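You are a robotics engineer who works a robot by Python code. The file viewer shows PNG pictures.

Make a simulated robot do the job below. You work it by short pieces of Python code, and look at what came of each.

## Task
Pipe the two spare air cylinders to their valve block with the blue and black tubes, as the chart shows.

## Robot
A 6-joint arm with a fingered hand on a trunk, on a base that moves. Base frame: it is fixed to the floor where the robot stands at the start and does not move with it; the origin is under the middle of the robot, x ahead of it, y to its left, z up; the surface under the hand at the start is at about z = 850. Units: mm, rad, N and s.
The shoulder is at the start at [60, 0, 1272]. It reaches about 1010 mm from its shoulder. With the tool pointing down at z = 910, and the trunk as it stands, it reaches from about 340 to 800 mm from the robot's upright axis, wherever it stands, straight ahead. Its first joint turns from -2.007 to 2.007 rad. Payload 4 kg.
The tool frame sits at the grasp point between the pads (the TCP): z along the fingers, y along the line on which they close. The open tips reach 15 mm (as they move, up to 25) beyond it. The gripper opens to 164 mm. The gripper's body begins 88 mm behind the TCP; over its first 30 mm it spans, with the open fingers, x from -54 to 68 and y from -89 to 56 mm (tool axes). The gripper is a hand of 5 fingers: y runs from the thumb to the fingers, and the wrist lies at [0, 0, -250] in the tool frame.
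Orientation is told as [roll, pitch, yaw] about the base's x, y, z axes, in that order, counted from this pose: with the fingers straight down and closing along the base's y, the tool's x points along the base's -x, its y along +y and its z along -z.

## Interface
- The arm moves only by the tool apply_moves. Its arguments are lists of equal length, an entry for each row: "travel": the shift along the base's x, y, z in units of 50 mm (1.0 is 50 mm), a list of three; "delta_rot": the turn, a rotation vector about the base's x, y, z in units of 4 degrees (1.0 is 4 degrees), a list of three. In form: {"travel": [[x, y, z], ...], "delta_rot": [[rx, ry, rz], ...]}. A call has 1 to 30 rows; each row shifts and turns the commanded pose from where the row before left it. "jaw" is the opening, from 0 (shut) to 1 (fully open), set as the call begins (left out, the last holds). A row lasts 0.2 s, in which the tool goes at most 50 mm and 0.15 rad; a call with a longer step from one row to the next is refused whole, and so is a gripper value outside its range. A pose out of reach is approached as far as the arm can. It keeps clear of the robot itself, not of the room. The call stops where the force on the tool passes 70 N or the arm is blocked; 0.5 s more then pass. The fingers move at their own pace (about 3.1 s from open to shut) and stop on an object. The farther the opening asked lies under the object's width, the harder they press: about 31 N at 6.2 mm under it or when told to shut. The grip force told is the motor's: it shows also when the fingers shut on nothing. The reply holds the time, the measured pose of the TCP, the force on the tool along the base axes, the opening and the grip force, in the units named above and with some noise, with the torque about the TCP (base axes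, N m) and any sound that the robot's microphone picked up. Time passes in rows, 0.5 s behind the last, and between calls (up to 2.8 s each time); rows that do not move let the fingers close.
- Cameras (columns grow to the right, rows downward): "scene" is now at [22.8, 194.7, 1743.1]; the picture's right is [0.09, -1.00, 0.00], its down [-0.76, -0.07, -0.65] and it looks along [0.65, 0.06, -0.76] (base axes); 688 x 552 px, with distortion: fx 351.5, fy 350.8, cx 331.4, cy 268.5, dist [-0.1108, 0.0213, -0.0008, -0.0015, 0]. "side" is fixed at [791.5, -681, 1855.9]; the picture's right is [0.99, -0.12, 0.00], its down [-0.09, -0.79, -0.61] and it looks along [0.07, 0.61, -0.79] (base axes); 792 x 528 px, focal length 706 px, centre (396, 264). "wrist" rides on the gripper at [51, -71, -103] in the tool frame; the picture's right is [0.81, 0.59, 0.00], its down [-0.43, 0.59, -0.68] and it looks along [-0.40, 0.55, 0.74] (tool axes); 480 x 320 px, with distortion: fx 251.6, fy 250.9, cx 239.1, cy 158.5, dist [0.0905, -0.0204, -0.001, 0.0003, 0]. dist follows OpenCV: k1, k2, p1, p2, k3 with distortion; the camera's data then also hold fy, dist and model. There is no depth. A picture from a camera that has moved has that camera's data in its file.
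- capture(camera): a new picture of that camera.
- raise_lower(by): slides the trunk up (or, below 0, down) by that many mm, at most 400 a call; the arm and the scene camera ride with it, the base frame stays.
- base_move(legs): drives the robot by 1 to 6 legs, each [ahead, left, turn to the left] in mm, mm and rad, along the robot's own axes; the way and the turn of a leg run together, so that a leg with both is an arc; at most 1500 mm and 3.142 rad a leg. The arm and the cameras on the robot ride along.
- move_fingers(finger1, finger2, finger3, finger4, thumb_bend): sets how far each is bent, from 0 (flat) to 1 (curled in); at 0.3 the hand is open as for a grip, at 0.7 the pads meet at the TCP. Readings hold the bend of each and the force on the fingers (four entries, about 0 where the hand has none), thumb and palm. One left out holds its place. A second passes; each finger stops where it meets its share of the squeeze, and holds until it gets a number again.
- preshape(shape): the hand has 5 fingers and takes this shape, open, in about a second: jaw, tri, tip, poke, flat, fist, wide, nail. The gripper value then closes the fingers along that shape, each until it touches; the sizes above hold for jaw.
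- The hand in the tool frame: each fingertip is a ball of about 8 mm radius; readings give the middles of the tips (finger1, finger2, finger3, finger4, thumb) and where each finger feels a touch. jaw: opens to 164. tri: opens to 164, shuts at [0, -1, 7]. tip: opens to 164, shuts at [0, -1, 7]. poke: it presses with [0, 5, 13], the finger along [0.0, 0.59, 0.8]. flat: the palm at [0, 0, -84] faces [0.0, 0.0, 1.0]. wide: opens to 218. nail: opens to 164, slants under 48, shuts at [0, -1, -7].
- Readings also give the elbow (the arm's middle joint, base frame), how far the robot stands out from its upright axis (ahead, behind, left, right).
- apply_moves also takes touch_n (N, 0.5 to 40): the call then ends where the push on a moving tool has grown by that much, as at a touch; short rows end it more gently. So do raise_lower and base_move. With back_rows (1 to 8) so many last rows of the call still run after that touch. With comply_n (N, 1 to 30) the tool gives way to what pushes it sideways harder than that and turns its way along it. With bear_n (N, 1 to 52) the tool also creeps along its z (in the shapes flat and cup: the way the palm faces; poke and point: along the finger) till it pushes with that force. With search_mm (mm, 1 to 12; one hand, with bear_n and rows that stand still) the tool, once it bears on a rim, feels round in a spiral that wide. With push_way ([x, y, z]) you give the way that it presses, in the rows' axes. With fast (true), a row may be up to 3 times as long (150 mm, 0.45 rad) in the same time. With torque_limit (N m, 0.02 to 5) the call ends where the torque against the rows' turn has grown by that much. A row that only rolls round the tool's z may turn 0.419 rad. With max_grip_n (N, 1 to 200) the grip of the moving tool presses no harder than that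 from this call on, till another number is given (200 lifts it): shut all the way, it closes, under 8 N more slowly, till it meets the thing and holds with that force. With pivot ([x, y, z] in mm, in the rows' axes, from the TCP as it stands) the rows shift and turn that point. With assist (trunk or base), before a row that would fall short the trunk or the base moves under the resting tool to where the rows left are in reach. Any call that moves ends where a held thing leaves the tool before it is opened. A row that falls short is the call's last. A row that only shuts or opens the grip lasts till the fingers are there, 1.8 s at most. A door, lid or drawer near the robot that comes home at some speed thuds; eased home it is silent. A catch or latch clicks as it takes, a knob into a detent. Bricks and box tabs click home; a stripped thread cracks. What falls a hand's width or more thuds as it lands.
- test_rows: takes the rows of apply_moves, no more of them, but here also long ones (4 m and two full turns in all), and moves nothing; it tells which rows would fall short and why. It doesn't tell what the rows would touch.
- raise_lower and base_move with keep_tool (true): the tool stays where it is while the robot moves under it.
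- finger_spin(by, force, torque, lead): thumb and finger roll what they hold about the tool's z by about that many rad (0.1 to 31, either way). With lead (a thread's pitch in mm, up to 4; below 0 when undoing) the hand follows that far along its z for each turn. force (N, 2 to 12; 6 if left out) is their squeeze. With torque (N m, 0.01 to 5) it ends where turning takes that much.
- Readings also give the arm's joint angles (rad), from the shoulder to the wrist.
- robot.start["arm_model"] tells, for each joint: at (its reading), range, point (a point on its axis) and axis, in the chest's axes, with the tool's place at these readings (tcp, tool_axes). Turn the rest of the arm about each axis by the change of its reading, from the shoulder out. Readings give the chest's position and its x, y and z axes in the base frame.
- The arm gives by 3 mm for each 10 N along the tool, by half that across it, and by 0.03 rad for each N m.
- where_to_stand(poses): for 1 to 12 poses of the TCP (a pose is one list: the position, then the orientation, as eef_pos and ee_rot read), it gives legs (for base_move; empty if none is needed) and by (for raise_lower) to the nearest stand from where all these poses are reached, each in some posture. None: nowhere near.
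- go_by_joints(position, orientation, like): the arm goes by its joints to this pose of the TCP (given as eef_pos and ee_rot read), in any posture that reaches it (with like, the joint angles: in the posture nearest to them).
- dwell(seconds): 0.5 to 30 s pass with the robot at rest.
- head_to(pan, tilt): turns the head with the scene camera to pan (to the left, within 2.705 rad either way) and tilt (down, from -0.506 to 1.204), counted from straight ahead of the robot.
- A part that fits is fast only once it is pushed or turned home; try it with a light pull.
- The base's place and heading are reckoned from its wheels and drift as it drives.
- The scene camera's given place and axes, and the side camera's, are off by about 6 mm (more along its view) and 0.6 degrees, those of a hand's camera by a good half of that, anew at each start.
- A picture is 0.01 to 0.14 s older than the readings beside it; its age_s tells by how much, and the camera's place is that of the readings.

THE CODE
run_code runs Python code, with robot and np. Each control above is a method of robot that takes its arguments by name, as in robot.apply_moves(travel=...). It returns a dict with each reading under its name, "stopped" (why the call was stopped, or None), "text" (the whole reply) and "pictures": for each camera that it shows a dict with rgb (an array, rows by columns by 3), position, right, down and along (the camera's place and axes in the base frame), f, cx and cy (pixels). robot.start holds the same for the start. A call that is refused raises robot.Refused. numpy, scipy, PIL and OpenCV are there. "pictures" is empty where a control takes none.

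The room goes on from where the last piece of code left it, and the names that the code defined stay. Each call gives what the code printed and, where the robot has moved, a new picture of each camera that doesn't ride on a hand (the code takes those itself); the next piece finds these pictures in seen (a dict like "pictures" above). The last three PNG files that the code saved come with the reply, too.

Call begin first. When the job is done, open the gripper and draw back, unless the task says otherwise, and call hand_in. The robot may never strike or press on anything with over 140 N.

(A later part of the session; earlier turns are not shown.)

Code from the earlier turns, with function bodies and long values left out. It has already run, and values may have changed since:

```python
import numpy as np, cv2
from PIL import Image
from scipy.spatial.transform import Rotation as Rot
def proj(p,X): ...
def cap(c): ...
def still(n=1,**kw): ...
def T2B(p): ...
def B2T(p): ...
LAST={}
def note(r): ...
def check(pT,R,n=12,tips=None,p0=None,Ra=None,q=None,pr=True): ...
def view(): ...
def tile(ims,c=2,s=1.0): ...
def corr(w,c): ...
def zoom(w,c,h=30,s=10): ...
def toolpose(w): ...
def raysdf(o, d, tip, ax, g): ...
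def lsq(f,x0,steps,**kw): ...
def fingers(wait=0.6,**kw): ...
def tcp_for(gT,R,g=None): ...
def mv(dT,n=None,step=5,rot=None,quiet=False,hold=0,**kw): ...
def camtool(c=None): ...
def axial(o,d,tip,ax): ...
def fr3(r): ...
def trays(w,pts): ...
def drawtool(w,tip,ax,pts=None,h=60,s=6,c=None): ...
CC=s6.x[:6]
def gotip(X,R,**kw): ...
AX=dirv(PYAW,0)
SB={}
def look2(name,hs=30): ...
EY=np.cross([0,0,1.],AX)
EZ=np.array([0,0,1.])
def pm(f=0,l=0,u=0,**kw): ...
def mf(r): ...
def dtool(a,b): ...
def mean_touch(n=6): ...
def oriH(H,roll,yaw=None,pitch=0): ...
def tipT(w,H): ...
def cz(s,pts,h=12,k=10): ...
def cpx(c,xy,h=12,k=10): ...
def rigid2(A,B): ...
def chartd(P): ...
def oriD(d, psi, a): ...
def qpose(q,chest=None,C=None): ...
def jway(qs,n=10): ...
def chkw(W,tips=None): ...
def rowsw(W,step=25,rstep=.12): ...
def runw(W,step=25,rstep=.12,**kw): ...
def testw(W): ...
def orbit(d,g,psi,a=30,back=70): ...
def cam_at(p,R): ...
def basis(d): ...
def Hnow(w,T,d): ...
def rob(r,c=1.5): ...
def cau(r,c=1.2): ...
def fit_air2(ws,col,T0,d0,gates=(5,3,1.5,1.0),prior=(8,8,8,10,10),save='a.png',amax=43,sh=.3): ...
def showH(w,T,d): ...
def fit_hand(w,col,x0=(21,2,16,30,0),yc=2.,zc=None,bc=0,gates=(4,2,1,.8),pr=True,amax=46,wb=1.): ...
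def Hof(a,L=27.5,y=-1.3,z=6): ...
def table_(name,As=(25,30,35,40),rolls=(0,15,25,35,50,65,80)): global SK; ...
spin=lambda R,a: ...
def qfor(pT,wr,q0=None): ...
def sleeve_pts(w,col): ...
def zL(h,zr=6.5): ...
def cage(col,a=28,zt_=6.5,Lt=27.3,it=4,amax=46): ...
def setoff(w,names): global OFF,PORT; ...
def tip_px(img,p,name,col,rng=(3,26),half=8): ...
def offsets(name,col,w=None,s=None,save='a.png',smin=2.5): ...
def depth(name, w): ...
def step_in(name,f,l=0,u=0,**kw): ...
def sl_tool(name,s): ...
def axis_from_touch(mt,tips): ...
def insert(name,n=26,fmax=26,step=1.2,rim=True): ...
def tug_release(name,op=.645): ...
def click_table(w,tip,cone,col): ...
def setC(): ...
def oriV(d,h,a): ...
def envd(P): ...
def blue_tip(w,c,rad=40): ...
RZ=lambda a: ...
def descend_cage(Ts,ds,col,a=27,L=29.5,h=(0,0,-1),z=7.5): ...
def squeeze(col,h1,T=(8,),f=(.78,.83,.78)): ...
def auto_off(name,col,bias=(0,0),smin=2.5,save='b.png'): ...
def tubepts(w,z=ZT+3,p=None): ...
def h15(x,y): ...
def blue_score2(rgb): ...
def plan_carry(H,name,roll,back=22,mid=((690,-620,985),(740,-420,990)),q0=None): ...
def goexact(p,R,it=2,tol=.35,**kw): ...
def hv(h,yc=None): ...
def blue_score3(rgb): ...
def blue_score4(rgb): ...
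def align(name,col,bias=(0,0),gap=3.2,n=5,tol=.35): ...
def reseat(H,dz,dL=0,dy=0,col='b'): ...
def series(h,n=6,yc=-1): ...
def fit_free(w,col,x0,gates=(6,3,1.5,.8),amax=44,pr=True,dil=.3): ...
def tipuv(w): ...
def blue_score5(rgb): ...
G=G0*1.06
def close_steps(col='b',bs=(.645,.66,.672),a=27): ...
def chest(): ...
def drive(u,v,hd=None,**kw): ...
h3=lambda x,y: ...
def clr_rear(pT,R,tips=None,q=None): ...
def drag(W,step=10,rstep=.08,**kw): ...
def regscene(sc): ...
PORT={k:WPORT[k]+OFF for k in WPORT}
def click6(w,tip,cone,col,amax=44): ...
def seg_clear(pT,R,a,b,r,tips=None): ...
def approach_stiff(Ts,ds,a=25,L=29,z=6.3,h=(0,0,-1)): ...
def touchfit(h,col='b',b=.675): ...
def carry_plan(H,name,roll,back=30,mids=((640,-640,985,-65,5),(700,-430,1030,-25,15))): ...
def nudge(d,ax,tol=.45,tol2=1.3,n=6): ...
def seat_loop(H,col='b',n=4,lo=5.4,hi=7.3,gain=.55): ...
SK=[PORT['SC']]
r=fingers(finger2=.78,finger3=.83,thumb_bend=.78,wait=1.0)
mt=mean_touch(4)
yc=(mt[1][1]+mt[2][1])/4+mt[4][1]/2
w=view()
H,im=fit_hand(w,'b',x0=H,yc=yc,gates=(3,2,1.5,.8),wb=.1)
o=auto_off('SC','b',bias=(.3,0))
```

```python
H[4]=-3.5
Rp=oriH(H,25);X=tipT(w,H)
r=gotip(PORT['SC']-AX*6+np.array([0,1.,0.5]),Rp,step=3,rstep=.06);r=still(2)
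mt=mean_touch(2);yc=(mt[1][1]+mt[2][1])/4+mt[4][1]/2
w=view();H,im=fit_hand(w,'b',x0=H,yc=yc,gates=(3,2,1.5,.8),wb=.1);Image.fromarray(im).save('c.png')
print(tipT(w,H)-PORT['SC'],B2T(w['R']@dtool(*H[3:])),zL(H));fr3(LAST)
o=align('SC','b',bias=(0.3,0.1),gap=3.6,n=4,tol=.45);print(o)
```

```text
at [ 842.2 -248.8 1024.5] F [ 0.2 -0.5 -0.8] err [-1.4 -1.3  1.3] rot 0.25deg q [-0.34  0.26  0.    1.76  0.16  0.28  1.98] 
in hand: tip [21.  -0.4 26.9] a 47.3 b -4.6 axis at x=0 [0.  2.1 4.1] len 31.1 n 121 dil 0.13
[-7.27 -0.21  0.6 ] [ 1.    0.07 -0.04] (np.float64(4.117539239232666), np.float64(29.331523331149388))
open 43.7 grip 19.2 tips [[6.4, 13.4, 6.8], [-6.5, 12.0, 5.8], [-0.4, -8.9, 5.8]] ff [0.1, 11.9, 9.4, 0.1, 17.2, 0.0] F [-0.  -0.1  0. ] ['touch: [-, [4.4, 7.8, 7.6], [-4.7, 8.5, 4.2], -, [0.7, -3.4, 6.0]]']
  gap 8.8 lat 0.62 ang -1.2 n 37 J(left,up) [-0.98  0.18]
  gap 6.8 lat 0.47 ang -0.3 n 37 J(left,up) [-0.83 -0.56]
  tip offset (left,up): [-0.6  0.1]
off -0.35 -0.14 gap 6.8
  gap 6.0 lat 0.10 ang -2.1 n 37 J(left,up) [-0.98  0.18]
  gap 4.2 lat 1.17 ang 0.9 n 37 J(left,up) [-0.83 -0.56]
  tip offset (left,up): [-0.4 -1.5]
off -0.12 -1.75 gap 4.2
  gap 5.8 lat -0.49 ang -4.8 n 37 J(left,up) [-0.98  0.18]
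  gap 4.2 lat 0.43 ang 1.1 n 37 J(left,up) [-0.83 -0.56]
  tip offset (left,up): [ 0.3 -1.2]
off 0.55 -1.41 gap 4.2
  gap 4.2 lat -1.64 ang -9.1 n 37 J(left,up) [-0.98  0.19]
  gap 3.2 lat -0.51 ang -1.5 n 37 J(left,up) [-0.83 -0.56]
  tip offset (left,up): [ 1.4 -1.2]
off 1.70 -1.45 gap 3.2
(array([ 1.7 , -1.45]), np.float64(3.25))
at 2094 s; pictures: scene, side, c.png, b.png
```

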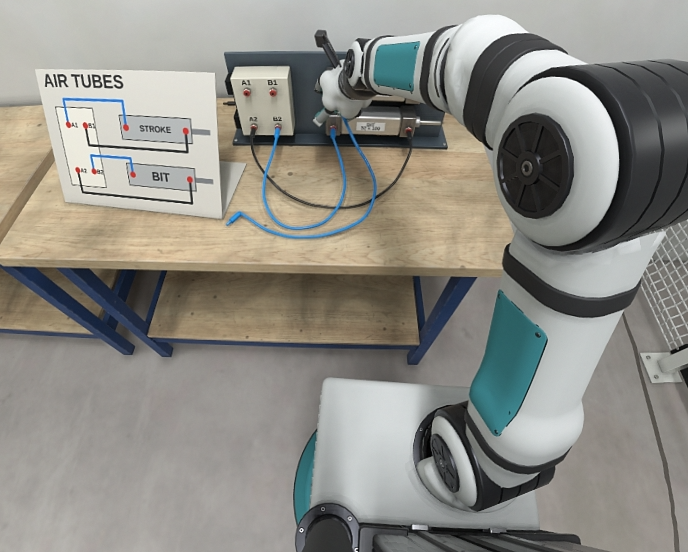

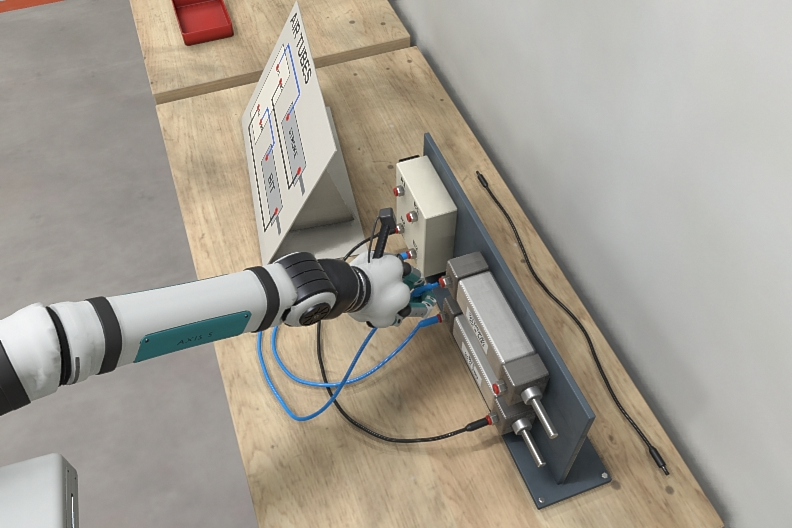

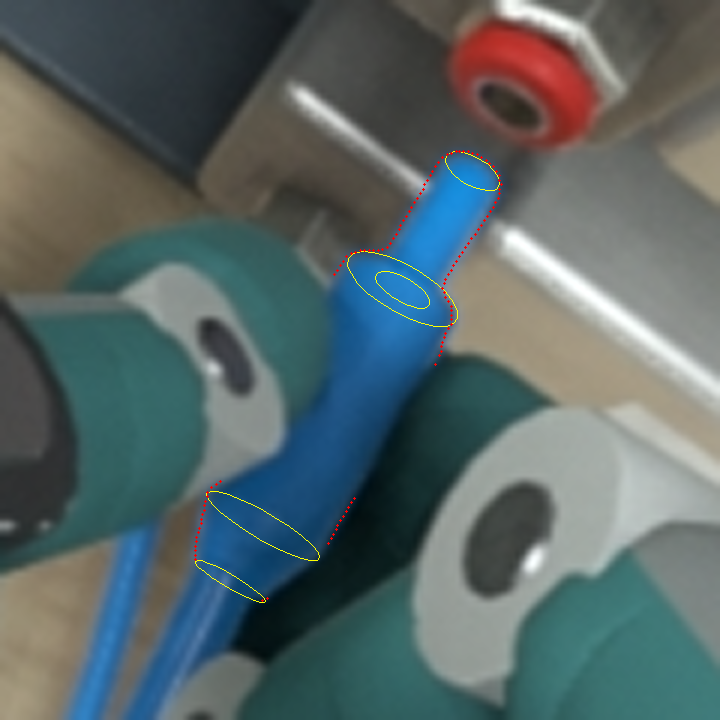

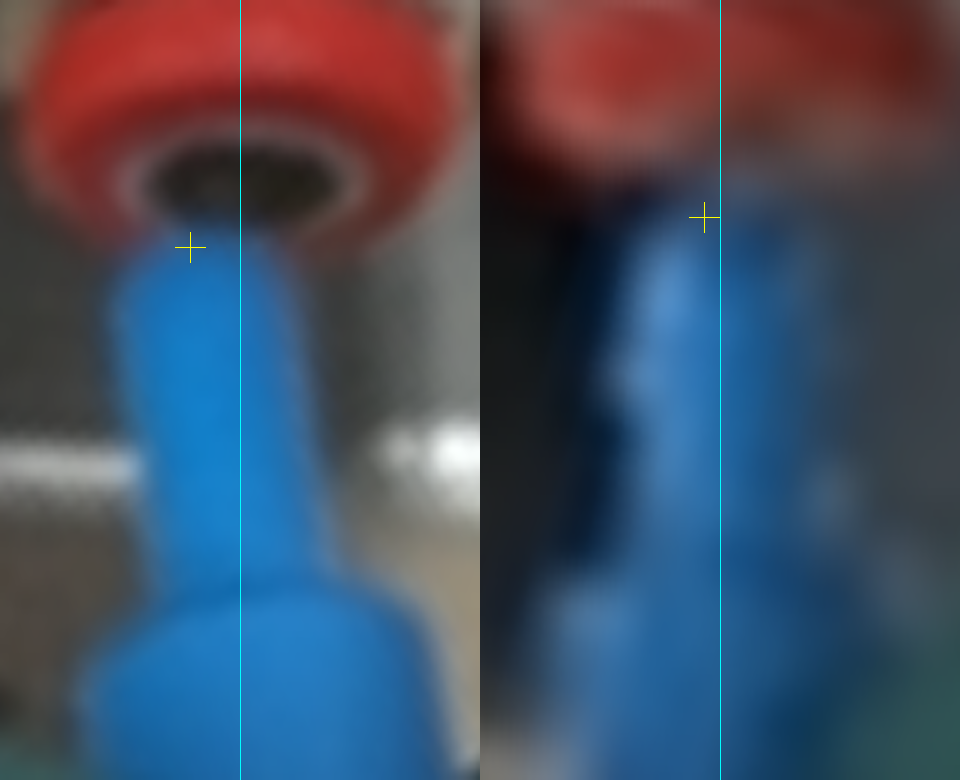

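```python
o=auto_off('SC','b',bias=(0.1,0.1));print(o);fr3(LAST)
if o is not None and np.hypot(*o[0])<5:
    (l,u),g=o
    lat=EY*(-l*1.15-.3)+EZ*(-u*1.15+.3)
    rows=[T2B(lat)/50,np.zeros(3)]+[T2B(AX*(g+2.5)/3)/50]*3+[np.zeros(3)]*2
    r=note(robot.apply_moves(travel=[list(map(float,x)) for x in rows],delta_rot=[[0,0,0]]*len(rows)))
    print(mf(r),r['stopped']);fr3(r)
w,s=look2('SC')
```

```text
gap 5.8 lat -1.49 ang -18.2 n 37 J(left,up) [-0.99  0.16]
  gap 4.2 lat 0.10 ang -3.4 n 37 J(left,up) [-0.83 -0.56]
  tip offset (left,up): [ 1.2 -2. ]
(array([ 1.29, -1.93]), np.float64(4.25))
open 41.7 grip 15.0 tips [[7.8, 14.2, 7.0], [-7.0, 9.0, 5.8], [-0.1, -6.3, 5.3]] ff [0.0, 10.9, 5.5, 0.0, 14.4, 0.0] F [-0.1  0.6  0. ] ['touch: [-, [6.5, 8.7, 6.9], [-2.3, 6.9, 2.7], -, [2.1, -0.5, 4.8]]']
[-0.6  0.4 -0.4] None
open 40.1 grip 15.1 tips [[8.3, 15.9, 7.3], [-6.9, 7.1, 5.4], [-0.7, -3.6, 3.9]] ff [0.0, 11.3, 4.8, 0.0, 13.8, 0.1] F [ 0.  -0.9 -1.7] ['touch: [-, [7.2, 11.3, 7.0], [-1.7, 6.0, 2.6], -, [1.6, 1.3, 3.6]]']
at 2098 s; pictures: scene, side, b.png, a.png
```

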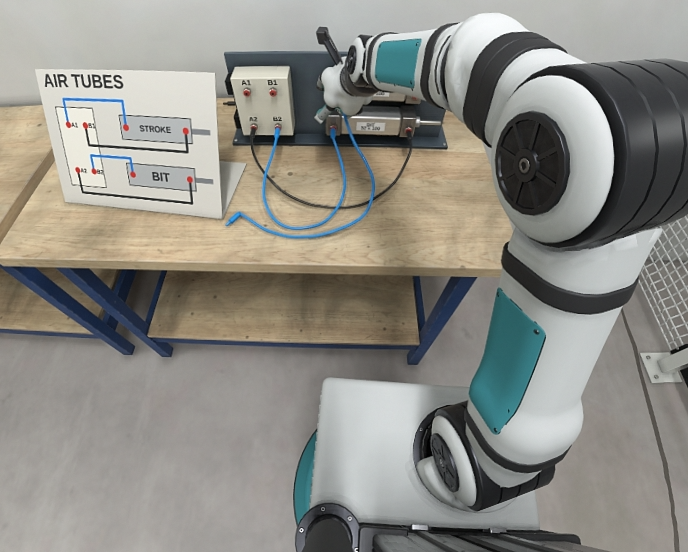

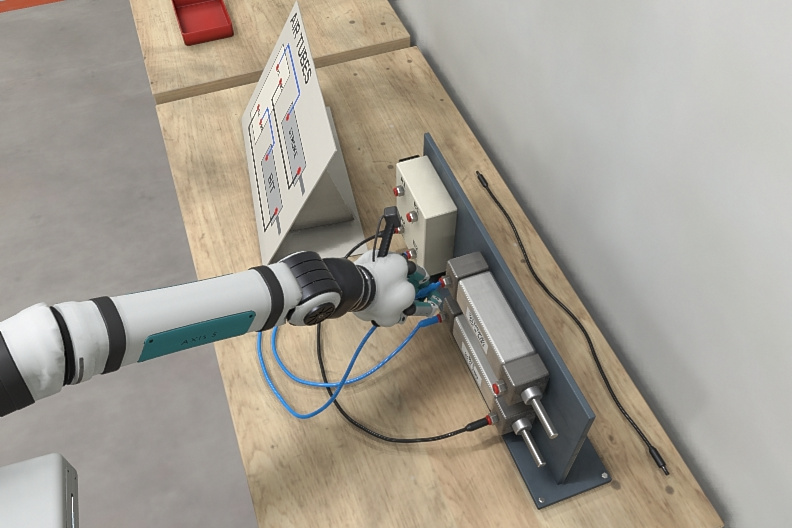

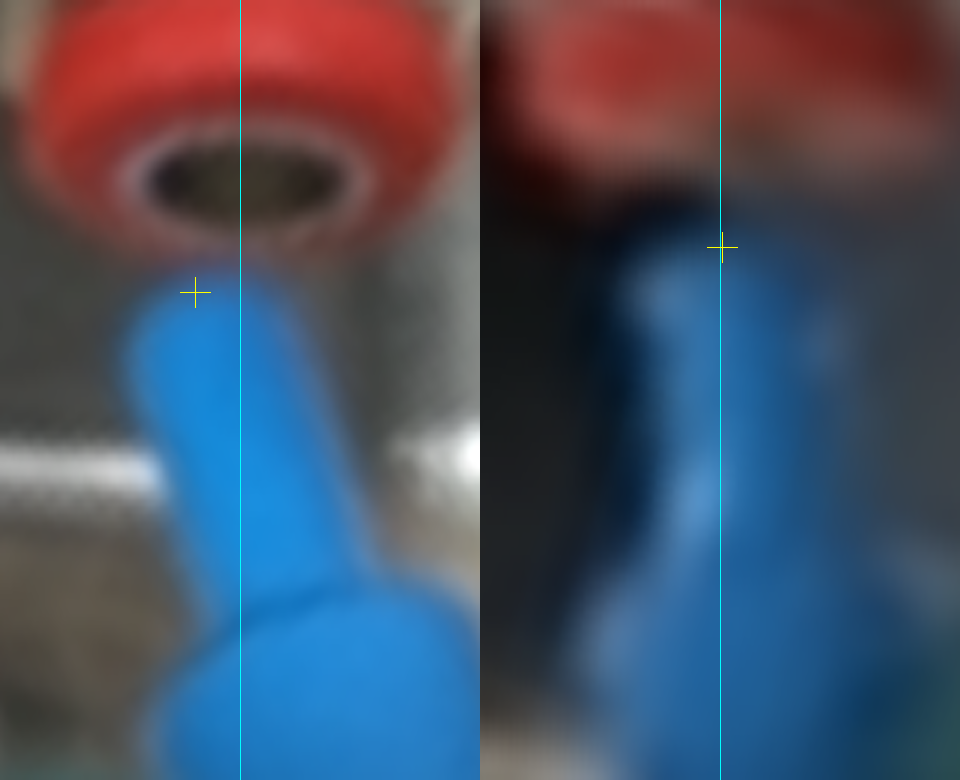

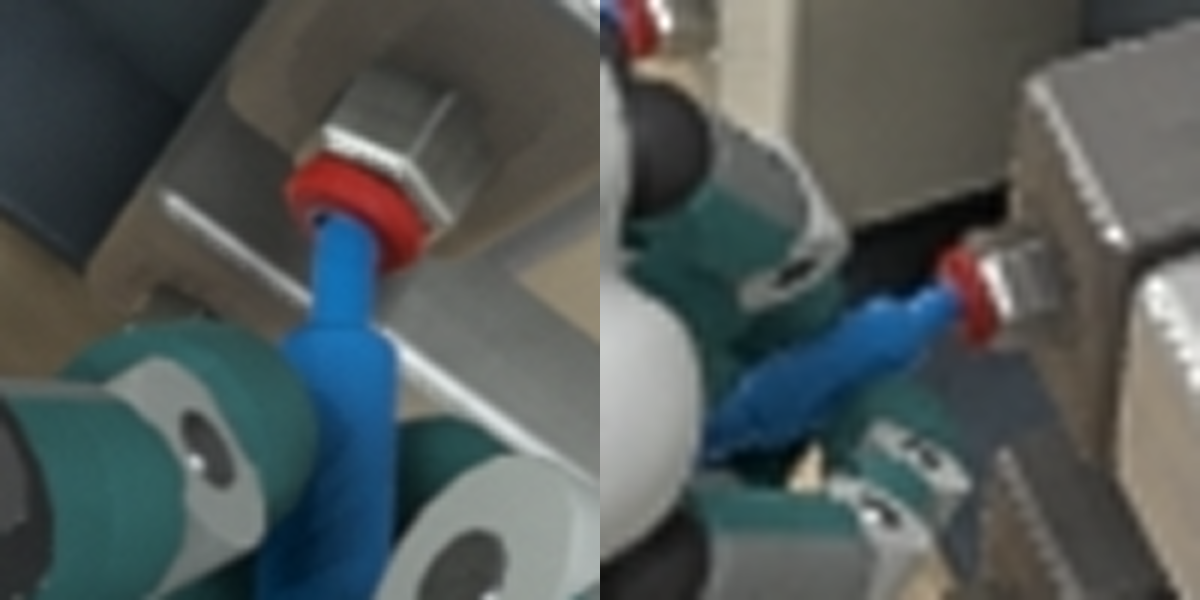

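```python
p,R=toolpose(w);tp=R.T@(T2B(PORT['SC']+AX*1.5)-p);print(tp)
for a0,b0 in[(60,-15),(65,-25),(55,-20)]:
    h,im=fit_hand(w,'b',x0=np.r_[tp,a0,b0],yc=6,bc=-20,gates=(5,3,1.5,.8),wb=.02)
    print(tipT(w,h)-PORT['SC'],B2T(w['R']@dtool(*h[3:])))
Image.fromarray(im).save('c.png');Image.fromarray(w['rgb']).resize((960,640),Image.LANCZOS).save('b.png')
```

```text
[13.89 -1.51 30.68]
in hand: tip [14.1 -4.  25.2] a 76.2 b -9.7 axis at x=0 [  0.    6.1 -32.2] len 59.9 n 106 dil -0.15
[-2.11  0.71  4.8 ] [ 0.84  0.36 -0.42]
in hand: tip [14.1 -4.  25.2] a 76.2 b -9.7 axis at x=0 [  0.    6.1 -32.2] len 59.9 n 106 dil -0.15
[-2.11  0.72  4.82] [ 0.84  0.36 -0.42]
in hand: tip [14.4 -4.7 24.1] a 75.6 b -10.5 axis at x=0 [  0.   6. -32.] len 59.0 n 106 dil -0.16
[-2.55  0.93  6.02] [ 0.84  0.36 -0.4 ]
at 2098 s; pictures: c.png, b.png
```

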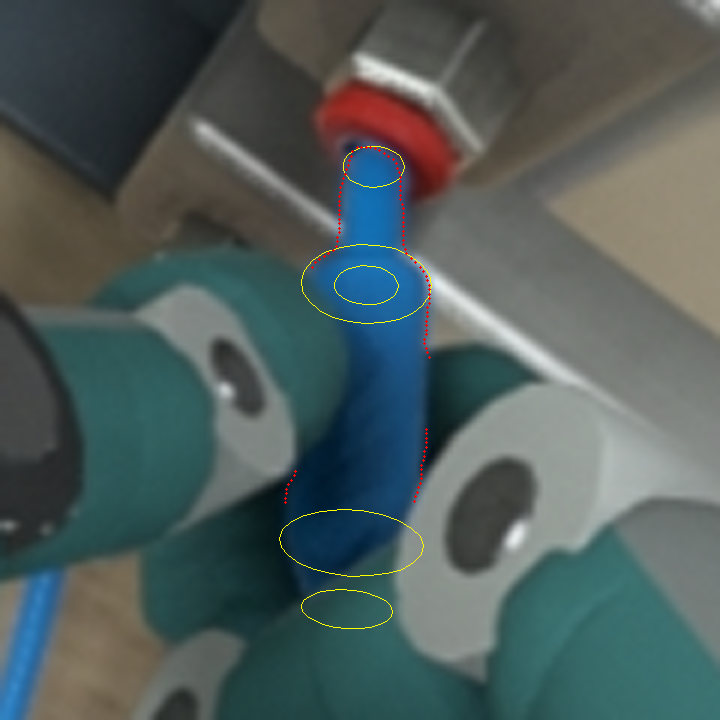

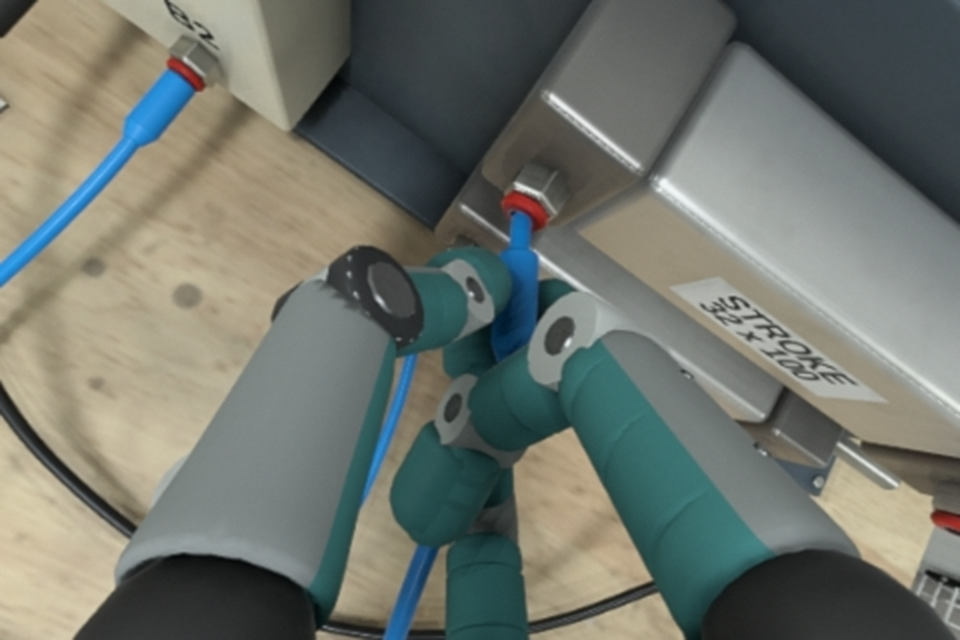

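```python
def fit_pin(w,col,tipt,x0,grip=None,gates=(5,3,1.5,.8),amax=44,wt=1.5,wg=1.5):
    pts=sleeve_pts(w,col);o,d=trays(w,pts);x=np.r_[x0,0.]
    for g in gates:
        a,rr=axial(o,d,x[:3],dtool(*x[3:5]));k=np.where((a>1)&(a<amax)&(rr<7+g))[0];k=k[abs(raysdf(o,d[k],x[:3],dtool(*x[3:5]),G)-x[5])<g]
        def f(y):
            ax=dtool(*y[3:5]);e=[] if grip is None else np.cross(grip-y[:3],ax)/wg
            return np.r_[cau((raysdf(o,d[k],y[:3],ax,G)-y[5])/.5,.8),[] if tipt is None else (y[:3]-tipt)/wt,e,y[5]/.2]
        x=lsq(f,x,[.1,.1,.1,.3,.3,.03]).x
    ax=dtool(*x[3:5]);print('pin: tip',x[:3].round(1),'a %.1f b %.1f'%tuple(x[3:5]),'n',len(k),'dil %.2f'%x[5],'T tip',(tipT(w,x)-SK[0]).round(1),'T ax',B2T(w['R']@ax))
    return x[:5],drawtool(w,x[:3],ax,pts[k],c=proj(camtool(),x[:3]-ax*22))
SK=[PORT['SC']]
h,im=fit_pin(w,'b',R.T@(T2B(PORT['SC']+AX*.5)-p),np.r_[tp,72,-12],wt=.4);Image.fromarray(im).save('c.png')
print(np.array(LAST['fingertips'])[[1,2,4]])
ax=dtool(*h[3:]);
for t in np.array(LAST['fingertips']): print('along',(h[:3]-t)@ax,'rad',np.linalg.norm(np.cross(t-h[:3],ax)))
dT=B2T(R@ax)
for fr in(.33,.66,1):
  for roll in(-20,0,20):
    rv=np.cross(dT,AX);rv=rv/np.linalg.norm(rv)*np.arccos(dT@AX)*fr
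    R2=Rot.from_rotvec(T2B(AX)*np.radians(roll)*fr).as_matrix()@Rot.from_rotvec(T2B(rv)).as_matrix()@R
    print(fr,roll,end='');check(tcp_for(PORT['SC'],R2,h[:3]),R2,tips=LAST['fingertips'])
```

```text
pin: tip [13.  -1.6 30. ] a 73.1 b -13.8 n 90 dil 0.07 T tip [ 0.4  0.2 -0.1] T ax [ 0.85  0.4  -0.34]
[[ 8.3 15.9  7.3]
 [-7.1  4.8  4.4]
 [-0.7 -3.6  3.9]]
along 83.159132889895 rad 14.878546114928167
along 26.609066953291403 rad 11.681932860218879
along 30.99526396421868 rad 11.821736655528653
along 33.27923259024459 rad 47.65452180683607
along 27.645678397901897 rad 10.423138947678693
0.33 -20  chk {'table': 138, 'panel': 24, 'fit': 74, 'chart': 170, 'wall': 316} ikerr 0.0 margin -0.06 j6 min|q5| 0.23 qend [-0.43  0.27  0.    1.79 -0.94  0.26  3.06]
0.33 0  chk {'table': 141, 'panel': 24, 'fit': 77, 'chart': 184, 'wall': 316} ikerr 0.0 margin -0.02 j6 min|q5| 0.17 qend [-0.4   0.26  0.    1.82 -0.82  0.17  3.02]
0.33 20  chk {'table': 144, 'panel': 24, 'fit': 80, 'chart': 184, 'wall': 316} ikerr 0.0 margin 0.25 j6 min|q5| 0.07 qend [-0.37  0.25  0.    1.84 -0.47  0.07  2.76]
0.66 -20  chk {'table': 126, 'panel': 24, 'fit': 64, 'chart': 144, 'wall': 316} ikerr 0.0 margin -0.69 j6 min|q5| 0.23 qend [-0.52  0.31  0.    1.83 -1.58  0.46  3.69]
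0.66 0  chk {'table': 135, 'panel': 24, 'fit': 71, 'chart': 173, 'wall': 316} ikerr 0.0 margin -1.02 j6 min|q5| 0.16 qend [-0.47  0.27  0.    1.87 -1.73  0.31  4.02]
0.66 20  chk {'table': 141, 'panel': 24, 'fit': 79, 'chart': 171, 'wall': 316} ikerr 0.0 margin -1.68 j6 min|q5| 0.07 qend [-0.42  0.26  0.    1.91 -2.22  0.2   4.68]
1 -20  chk {'table': 113, 'panel': 24, 'fit': 52, 'chart': 121, 'wall': 316} ikerr 0.0 margin -0.93 j6 min|q5| 0.22 qend [-0.59  0.38  0.    1.84 -1.83  0.72  3.93]
1 0  chk {'table': 128, 'panel': 24, 'fit': 66, 'chart': 158, 'wall': 316} ikerr 0.0 margin -1.31 j6 min|q5| 0.16 qend [-0.54  0.33  0.    1.88 -1.92  0.55  4.31]
1 20  chk {'table': 134, 'panel': 24, 'fit': 75, 'chart': 159, 'wall': 316} ikerr 0.0 margin -1.87 j6 min|q5| 0.08 qend [-0.48  0.29  0.    1.93 -2.21  0.42  4.87]
at 2098 s; pictures: c.png
```

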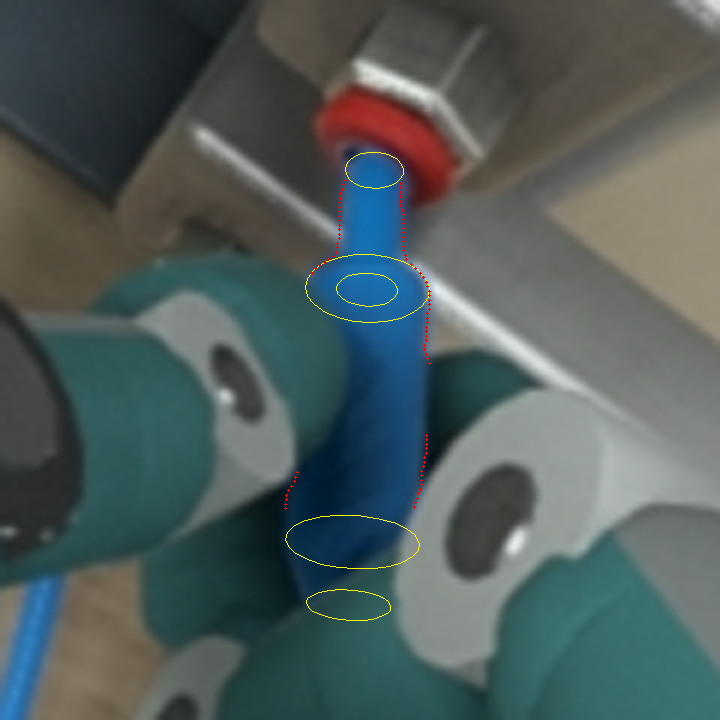

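```python
def shot(name='SC',hs=50):
    w=view();return w,zoom(w,proj(corr(w,CC),T2B(PORT[name]-AX*10)),hs,4)
w,im0=shot();ims=[im0];print(mf(LAST));fr3(LAST)
for d in[(0.6,1.6,-1.5),(0.1,1.8,-1.6)]:
    r=mv(d,step=1.2,hold=2,quiet=True);print(mf(r));fr3(r)
    w,im=shot();ims.append(im)
    p,R=toolpose(w);h,im=fit_pin(w,'b',R.T@(T2B(PORT['SC']+AX*1)-p),h,wt=1.)
s=cap('side');ims.append(cv2.resize(zoom(s,SB['SC']-[10,-3],25,8),(400,400)))
tile(ims,2).save('a.png');Image.fromarray(im).save('c.png')
```

```text
[-0.7 -0.2 -0.9]
open 40.3 grip 14.9 tips [[8.3, 15.9, 7.3], [-7.1, 4.8, 4.4], [-0.7, -3.6, 3.9]] ff [0.0, 11.7, 4.8, 0.1, 13.1, 0.1] F [-0.7 -0.4 -0.8] ['touch: [-, [6.5, 11.4, 6.9], [-2.7, 5.1, 2.9], -, [2.2, 1.1, 4.6]]']
[-0.6 -0.9 -0.8]
open 40.0 grip 14.8 tips [[7.5, 16.7, 8.3], [-7.1, 4.8, 4.4], [0.2, -3.2, 2.4]] ff [0.0, 11.7, 5.2, 0.0, 12.8, 0.1] F [-0.4 -0.4 -1.4] ['touch: [-, [7.5, 11.8, 6.5], [-2.0, 5.1, 3.4], -, [1.9, 0.3, 4.1]]']
pin: tip [12.8 -0.4 29.3] a 76.1 b -9.0 n 90 dil -0.02 T tip [ 1.7  0.8 -0.1] T ax [ 0.84  0.34 -0.42]
[-1.7 -2.2 -0.1]
open 39.2 grip 13.1 tips [[7.3, 16.7, 8.4], [-7.1, 4.8, 4.4], [0.0, -2.2, 2.6]] ff [0.0, 12.2, 0.1, 0.1, 14.0, 0.0] F [-0.5 -0.4 -0.2] ['touch: [-, [7.1, 11.5, 7.4], -, -, [1.0, 1.8, 3.4]]']
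pin: tip [14.5 -0.3 27.8] a 71.4 b -12.7 n 90 dil 0.11 T tip [ 0.8  1.4 -0.3] T ax [ 0.87  0.37 -0.33]
at 2101 s; pictures: scene, side, a.png, c.png
```

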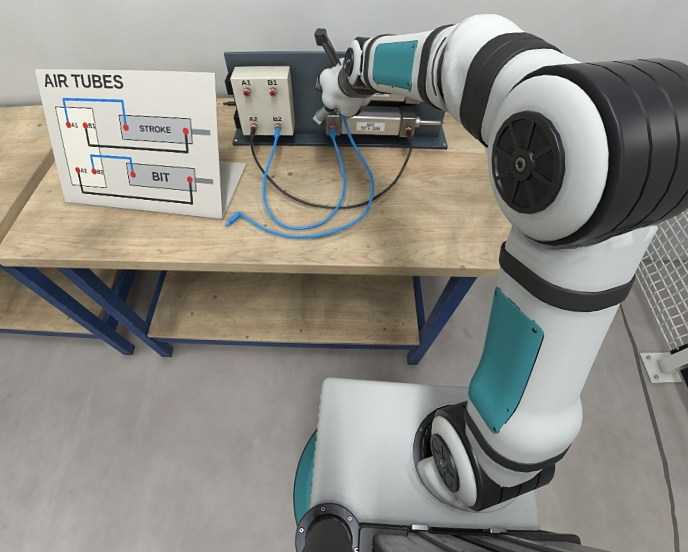

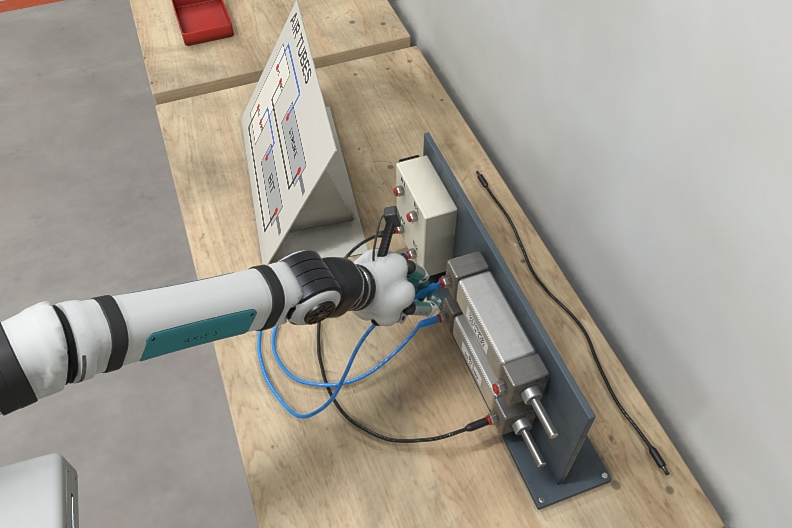

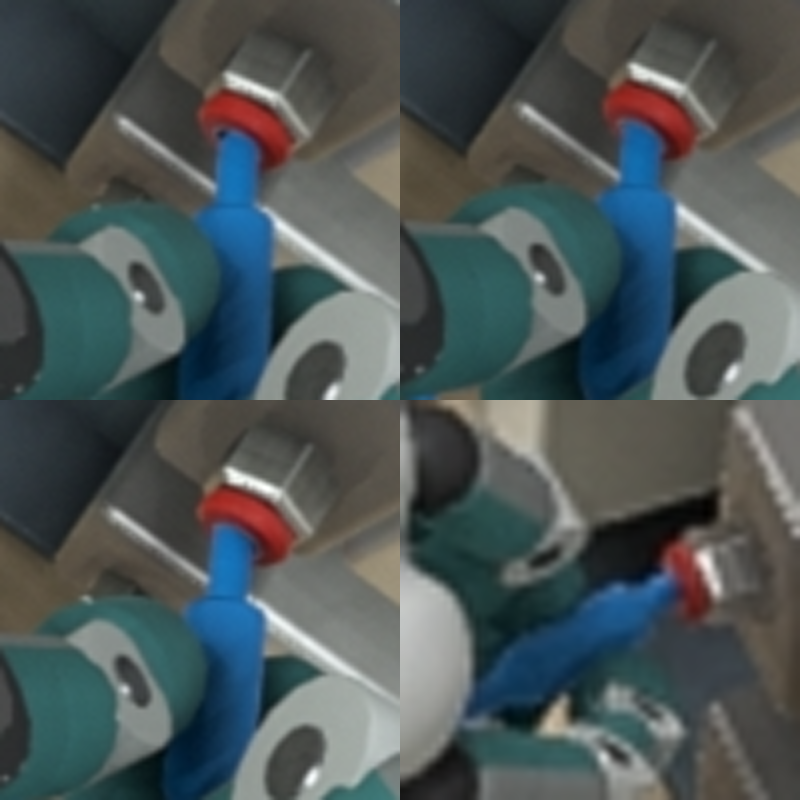

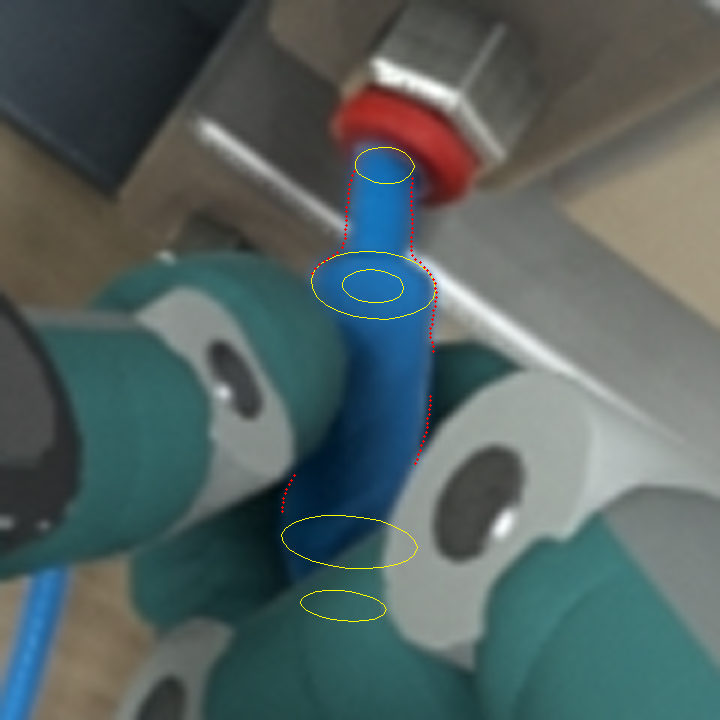

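```python
ims=[];print(LAST['bend'])
for d in[(0.3,1.5,-1.7),(0.2,1.5,-1.6)]:
    r=mv(d,step=1.2,hold=2,quiet=True);print(mf(r),r['bend']);fr3(r)
    w,im=shot();ims.append(im)
    p,R=toolpose(w);h,im=fit_pin(w,'b',R.T@(T2B(PORT['SC']+AX*1.5)-p),h,wt=1.)
s=cap('side');ims.append(cv2.resize(zoom(s,SB['SC']-[10,-3],25,8),(400,400)));ims.append(cv2.resize(im,(400,400)))
tile(ims,2).save('a.png')
```

```text
[1.0, 0.64, 0.71, 0.54, 0.73]
[-2.8 -2.5  1. ] [1.0, 0.64, 0.71, 0.54, 0.73]
open 38.8 grip 14.6 tips [[5.8, 17.9, 8.1], [-5.8, 5.1, 3.3], [-0.3, -2.2, 2.5]] ff [0.1, 12.2, 0.0, 0.0, 16.6, 0.0] F [-3.3 -3.7  0.6] ['touch: [-, [6.1, 13.1, 6.4], -, -, [0.5, 3.2, 2.7]]']
pin: tip [15.5  0.6 26.5] a 68.0 b -12.5 n 88 dil 0.08 T tip [ 1.2  1.9 -0.6] T ax [ 0.9   0.34 -0.28]
[-3.  -2.5  1.6] [1.0, 0.64, 0.71, 0.54, 0.74]
open 38.5 grip 13.8 tips [[5.8, 17.9, 8.1], [-6.7, 5.7, 4.0], [0.1, -0.9, 2.5]] ff [0.1, 11.7, 0.0, 0.1, 16.7, 0.1] F [-3.4 -2.4  1. ] ['touch: [-, [6.2, 14.0, 5.7], -, -, [2.0, 3.4, 2.6]]']
pin: tip [17.2 -0.1 26.9] a 59.1 b -20.0 n 99 dil 0.09 T tip [ 0.8  1.5 -0.6] T ax [ 0.92  0.39 -0.09]
at 2104 s; pictures: scene, side, a.png
```

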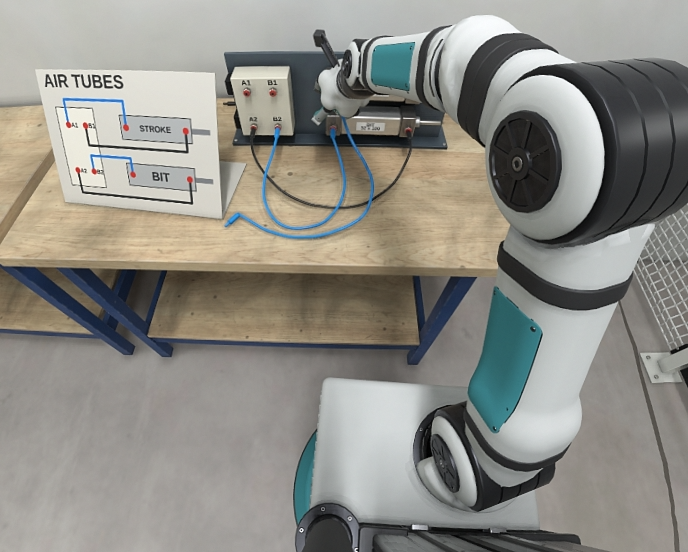

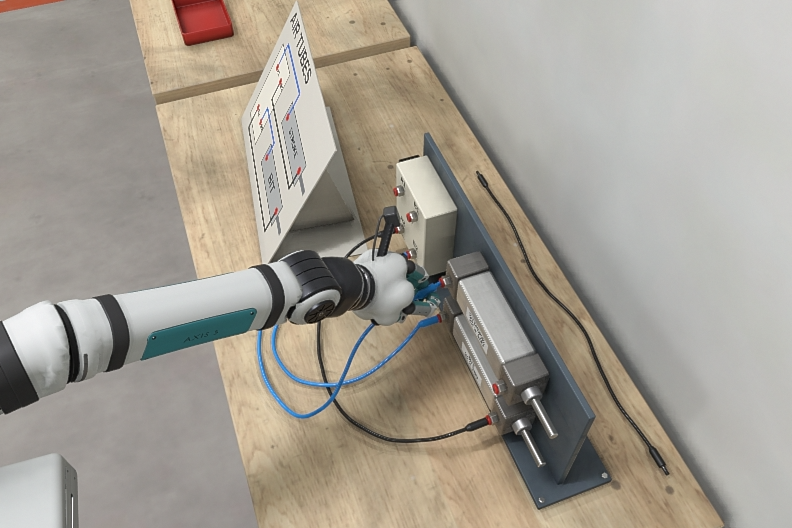

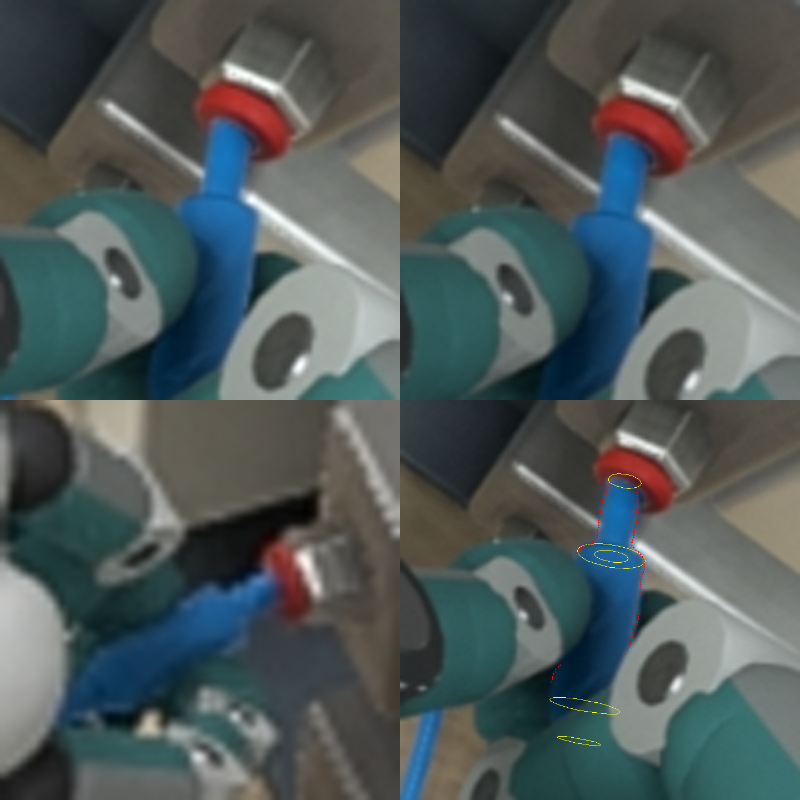

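```python
ims=[]
for d in[(-0.2,2.2,-1.),(0.,2.2,-.8),(0.3,2.,-.6)]:
    r=mv(d,step=1.2,hold=2,quiet=True);F=mf(r);print(F,r['bend']);fr3(r)
    w,im=shot();ims.append(im)
    p,R=toolpose(w);t=np.array(LAST['fingertips']);h,im=fit_pin(w,'b',R.T@(T2B(PORT['SC']+AX*1.5)-p),h,wt=1.,grip=(t[1]+t[4])/2,wg=.7)
    if F[0]<-6 or abs(F[1])>5 or r['finger forces'][1]<5: break
s=cap('side');ims.append(cv2.resize(zoom(s,SB['SC']-[10,-3],25,8),(400,400)));ims.append(cv2.resize(im,(400,400)))
tile(ims,3).save('a.png')
```

```text
[-3.8 -3.2  1.4] [1.0, 0.64, 0.71, 0.54, 0.74]
open 38.6 grip 13.5 tips [[4.9, 19.3, 7.2], [-7.1, 6.6, 3.9], [0.1, -0.9, 2.5]] ff [0.0, 11.4, 0.0, 0.0, 15.8, 0.1] F [-2.8 -4.2  0.6] ['touch: [-, [5.9, 13.7, 5.9], -, -, [1.1, 3.0, 2.1]]']
pin: tip [17.9  2.4 26.3] a 57.5 b -16.4 n 98 dil 0.12 T tip [ 3.3  2.9 -0.8] T ax [ 0.94  0.33 -0.1 ]
[-1.5 -1.5  0.2] [1.0, 0.69, 0.71, 0.54, 0.76]
open 36.6 grip 0.2 tips [[5.2, 10.7, 6.2], [-7.2, 6.2, 4.1], [-0.5, 1.3, 1.2]] ff [0.0, 0.0, 0.1, 0.0, 0.0, 0.0] F [0.4 0.  0.8] []
pin: tip [23.   3.6 23.4] a 52.8 b -13.1 n 115 dil 0.65 T tip [4.  2.1 0.3] T ax [ 0.97  0.25 -0.05]
at 2108 s; pictures: scene, side, a.png
```

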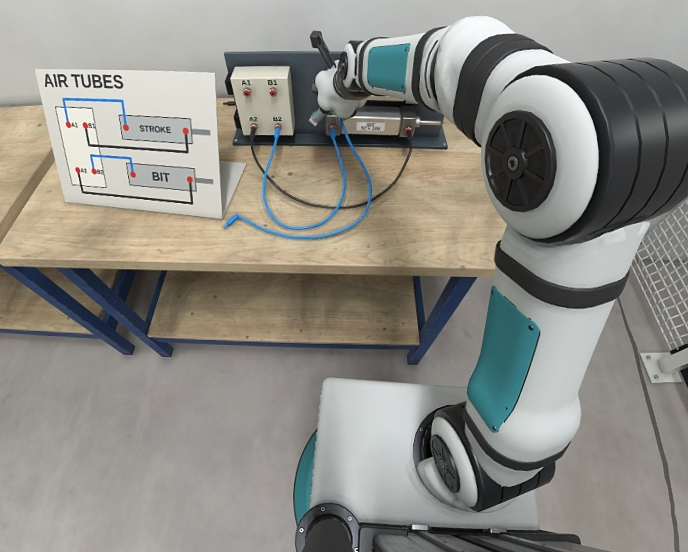

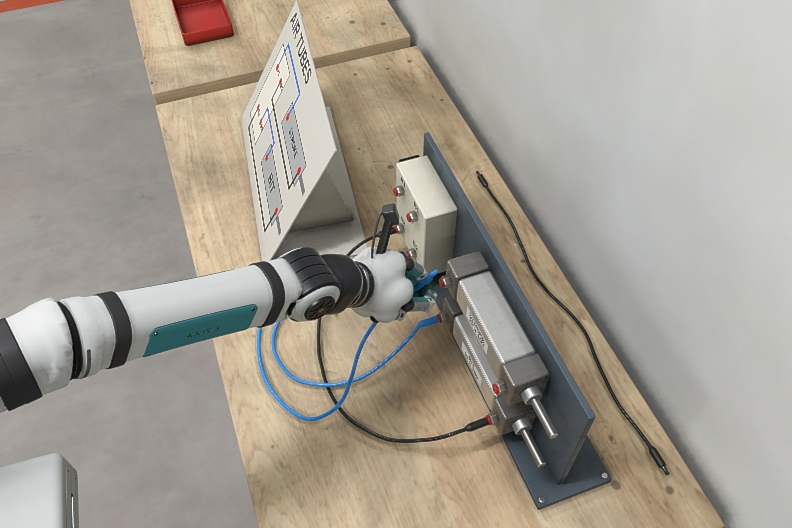

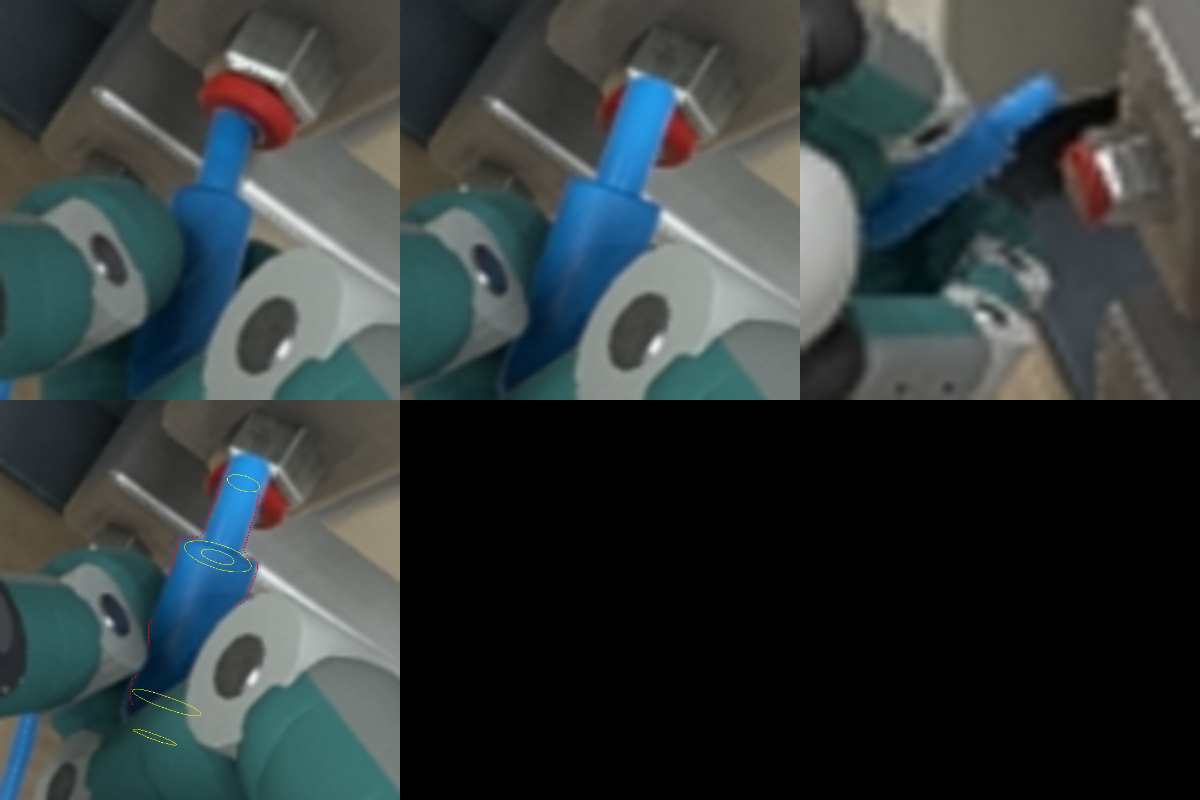

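```python
w=view();s=cap('side');fr3(LAST);print(LAST['fingertips'])
Image.fromarray(w['rgb']).resize((960,640),Image.LANCZOS).save('b.png')
Image.fromarray(zoom(s,(410,290),50,8)).save('a.png')
```

```text
open 36.6 grip 0.1 tips [[5.2, 10.7, 6.2], [-7.2, 6.2, 4.1], [-0.5, 1.3, 1.2]] ff [0.0, 0.0, 0.0, 0.0, 0.1, 0.0] F [-0.2  0.7  0.2] []
[[-20.2, 7.0, -47.2], [5.2, 10.7, 6.2], [-7.2, 6.2, 4.1], [-39.4, -12.5, 7.3], [-0.5, 1.3, 1.2]]
at 2108 s; pictures: scene, side, b.png, a.png
```

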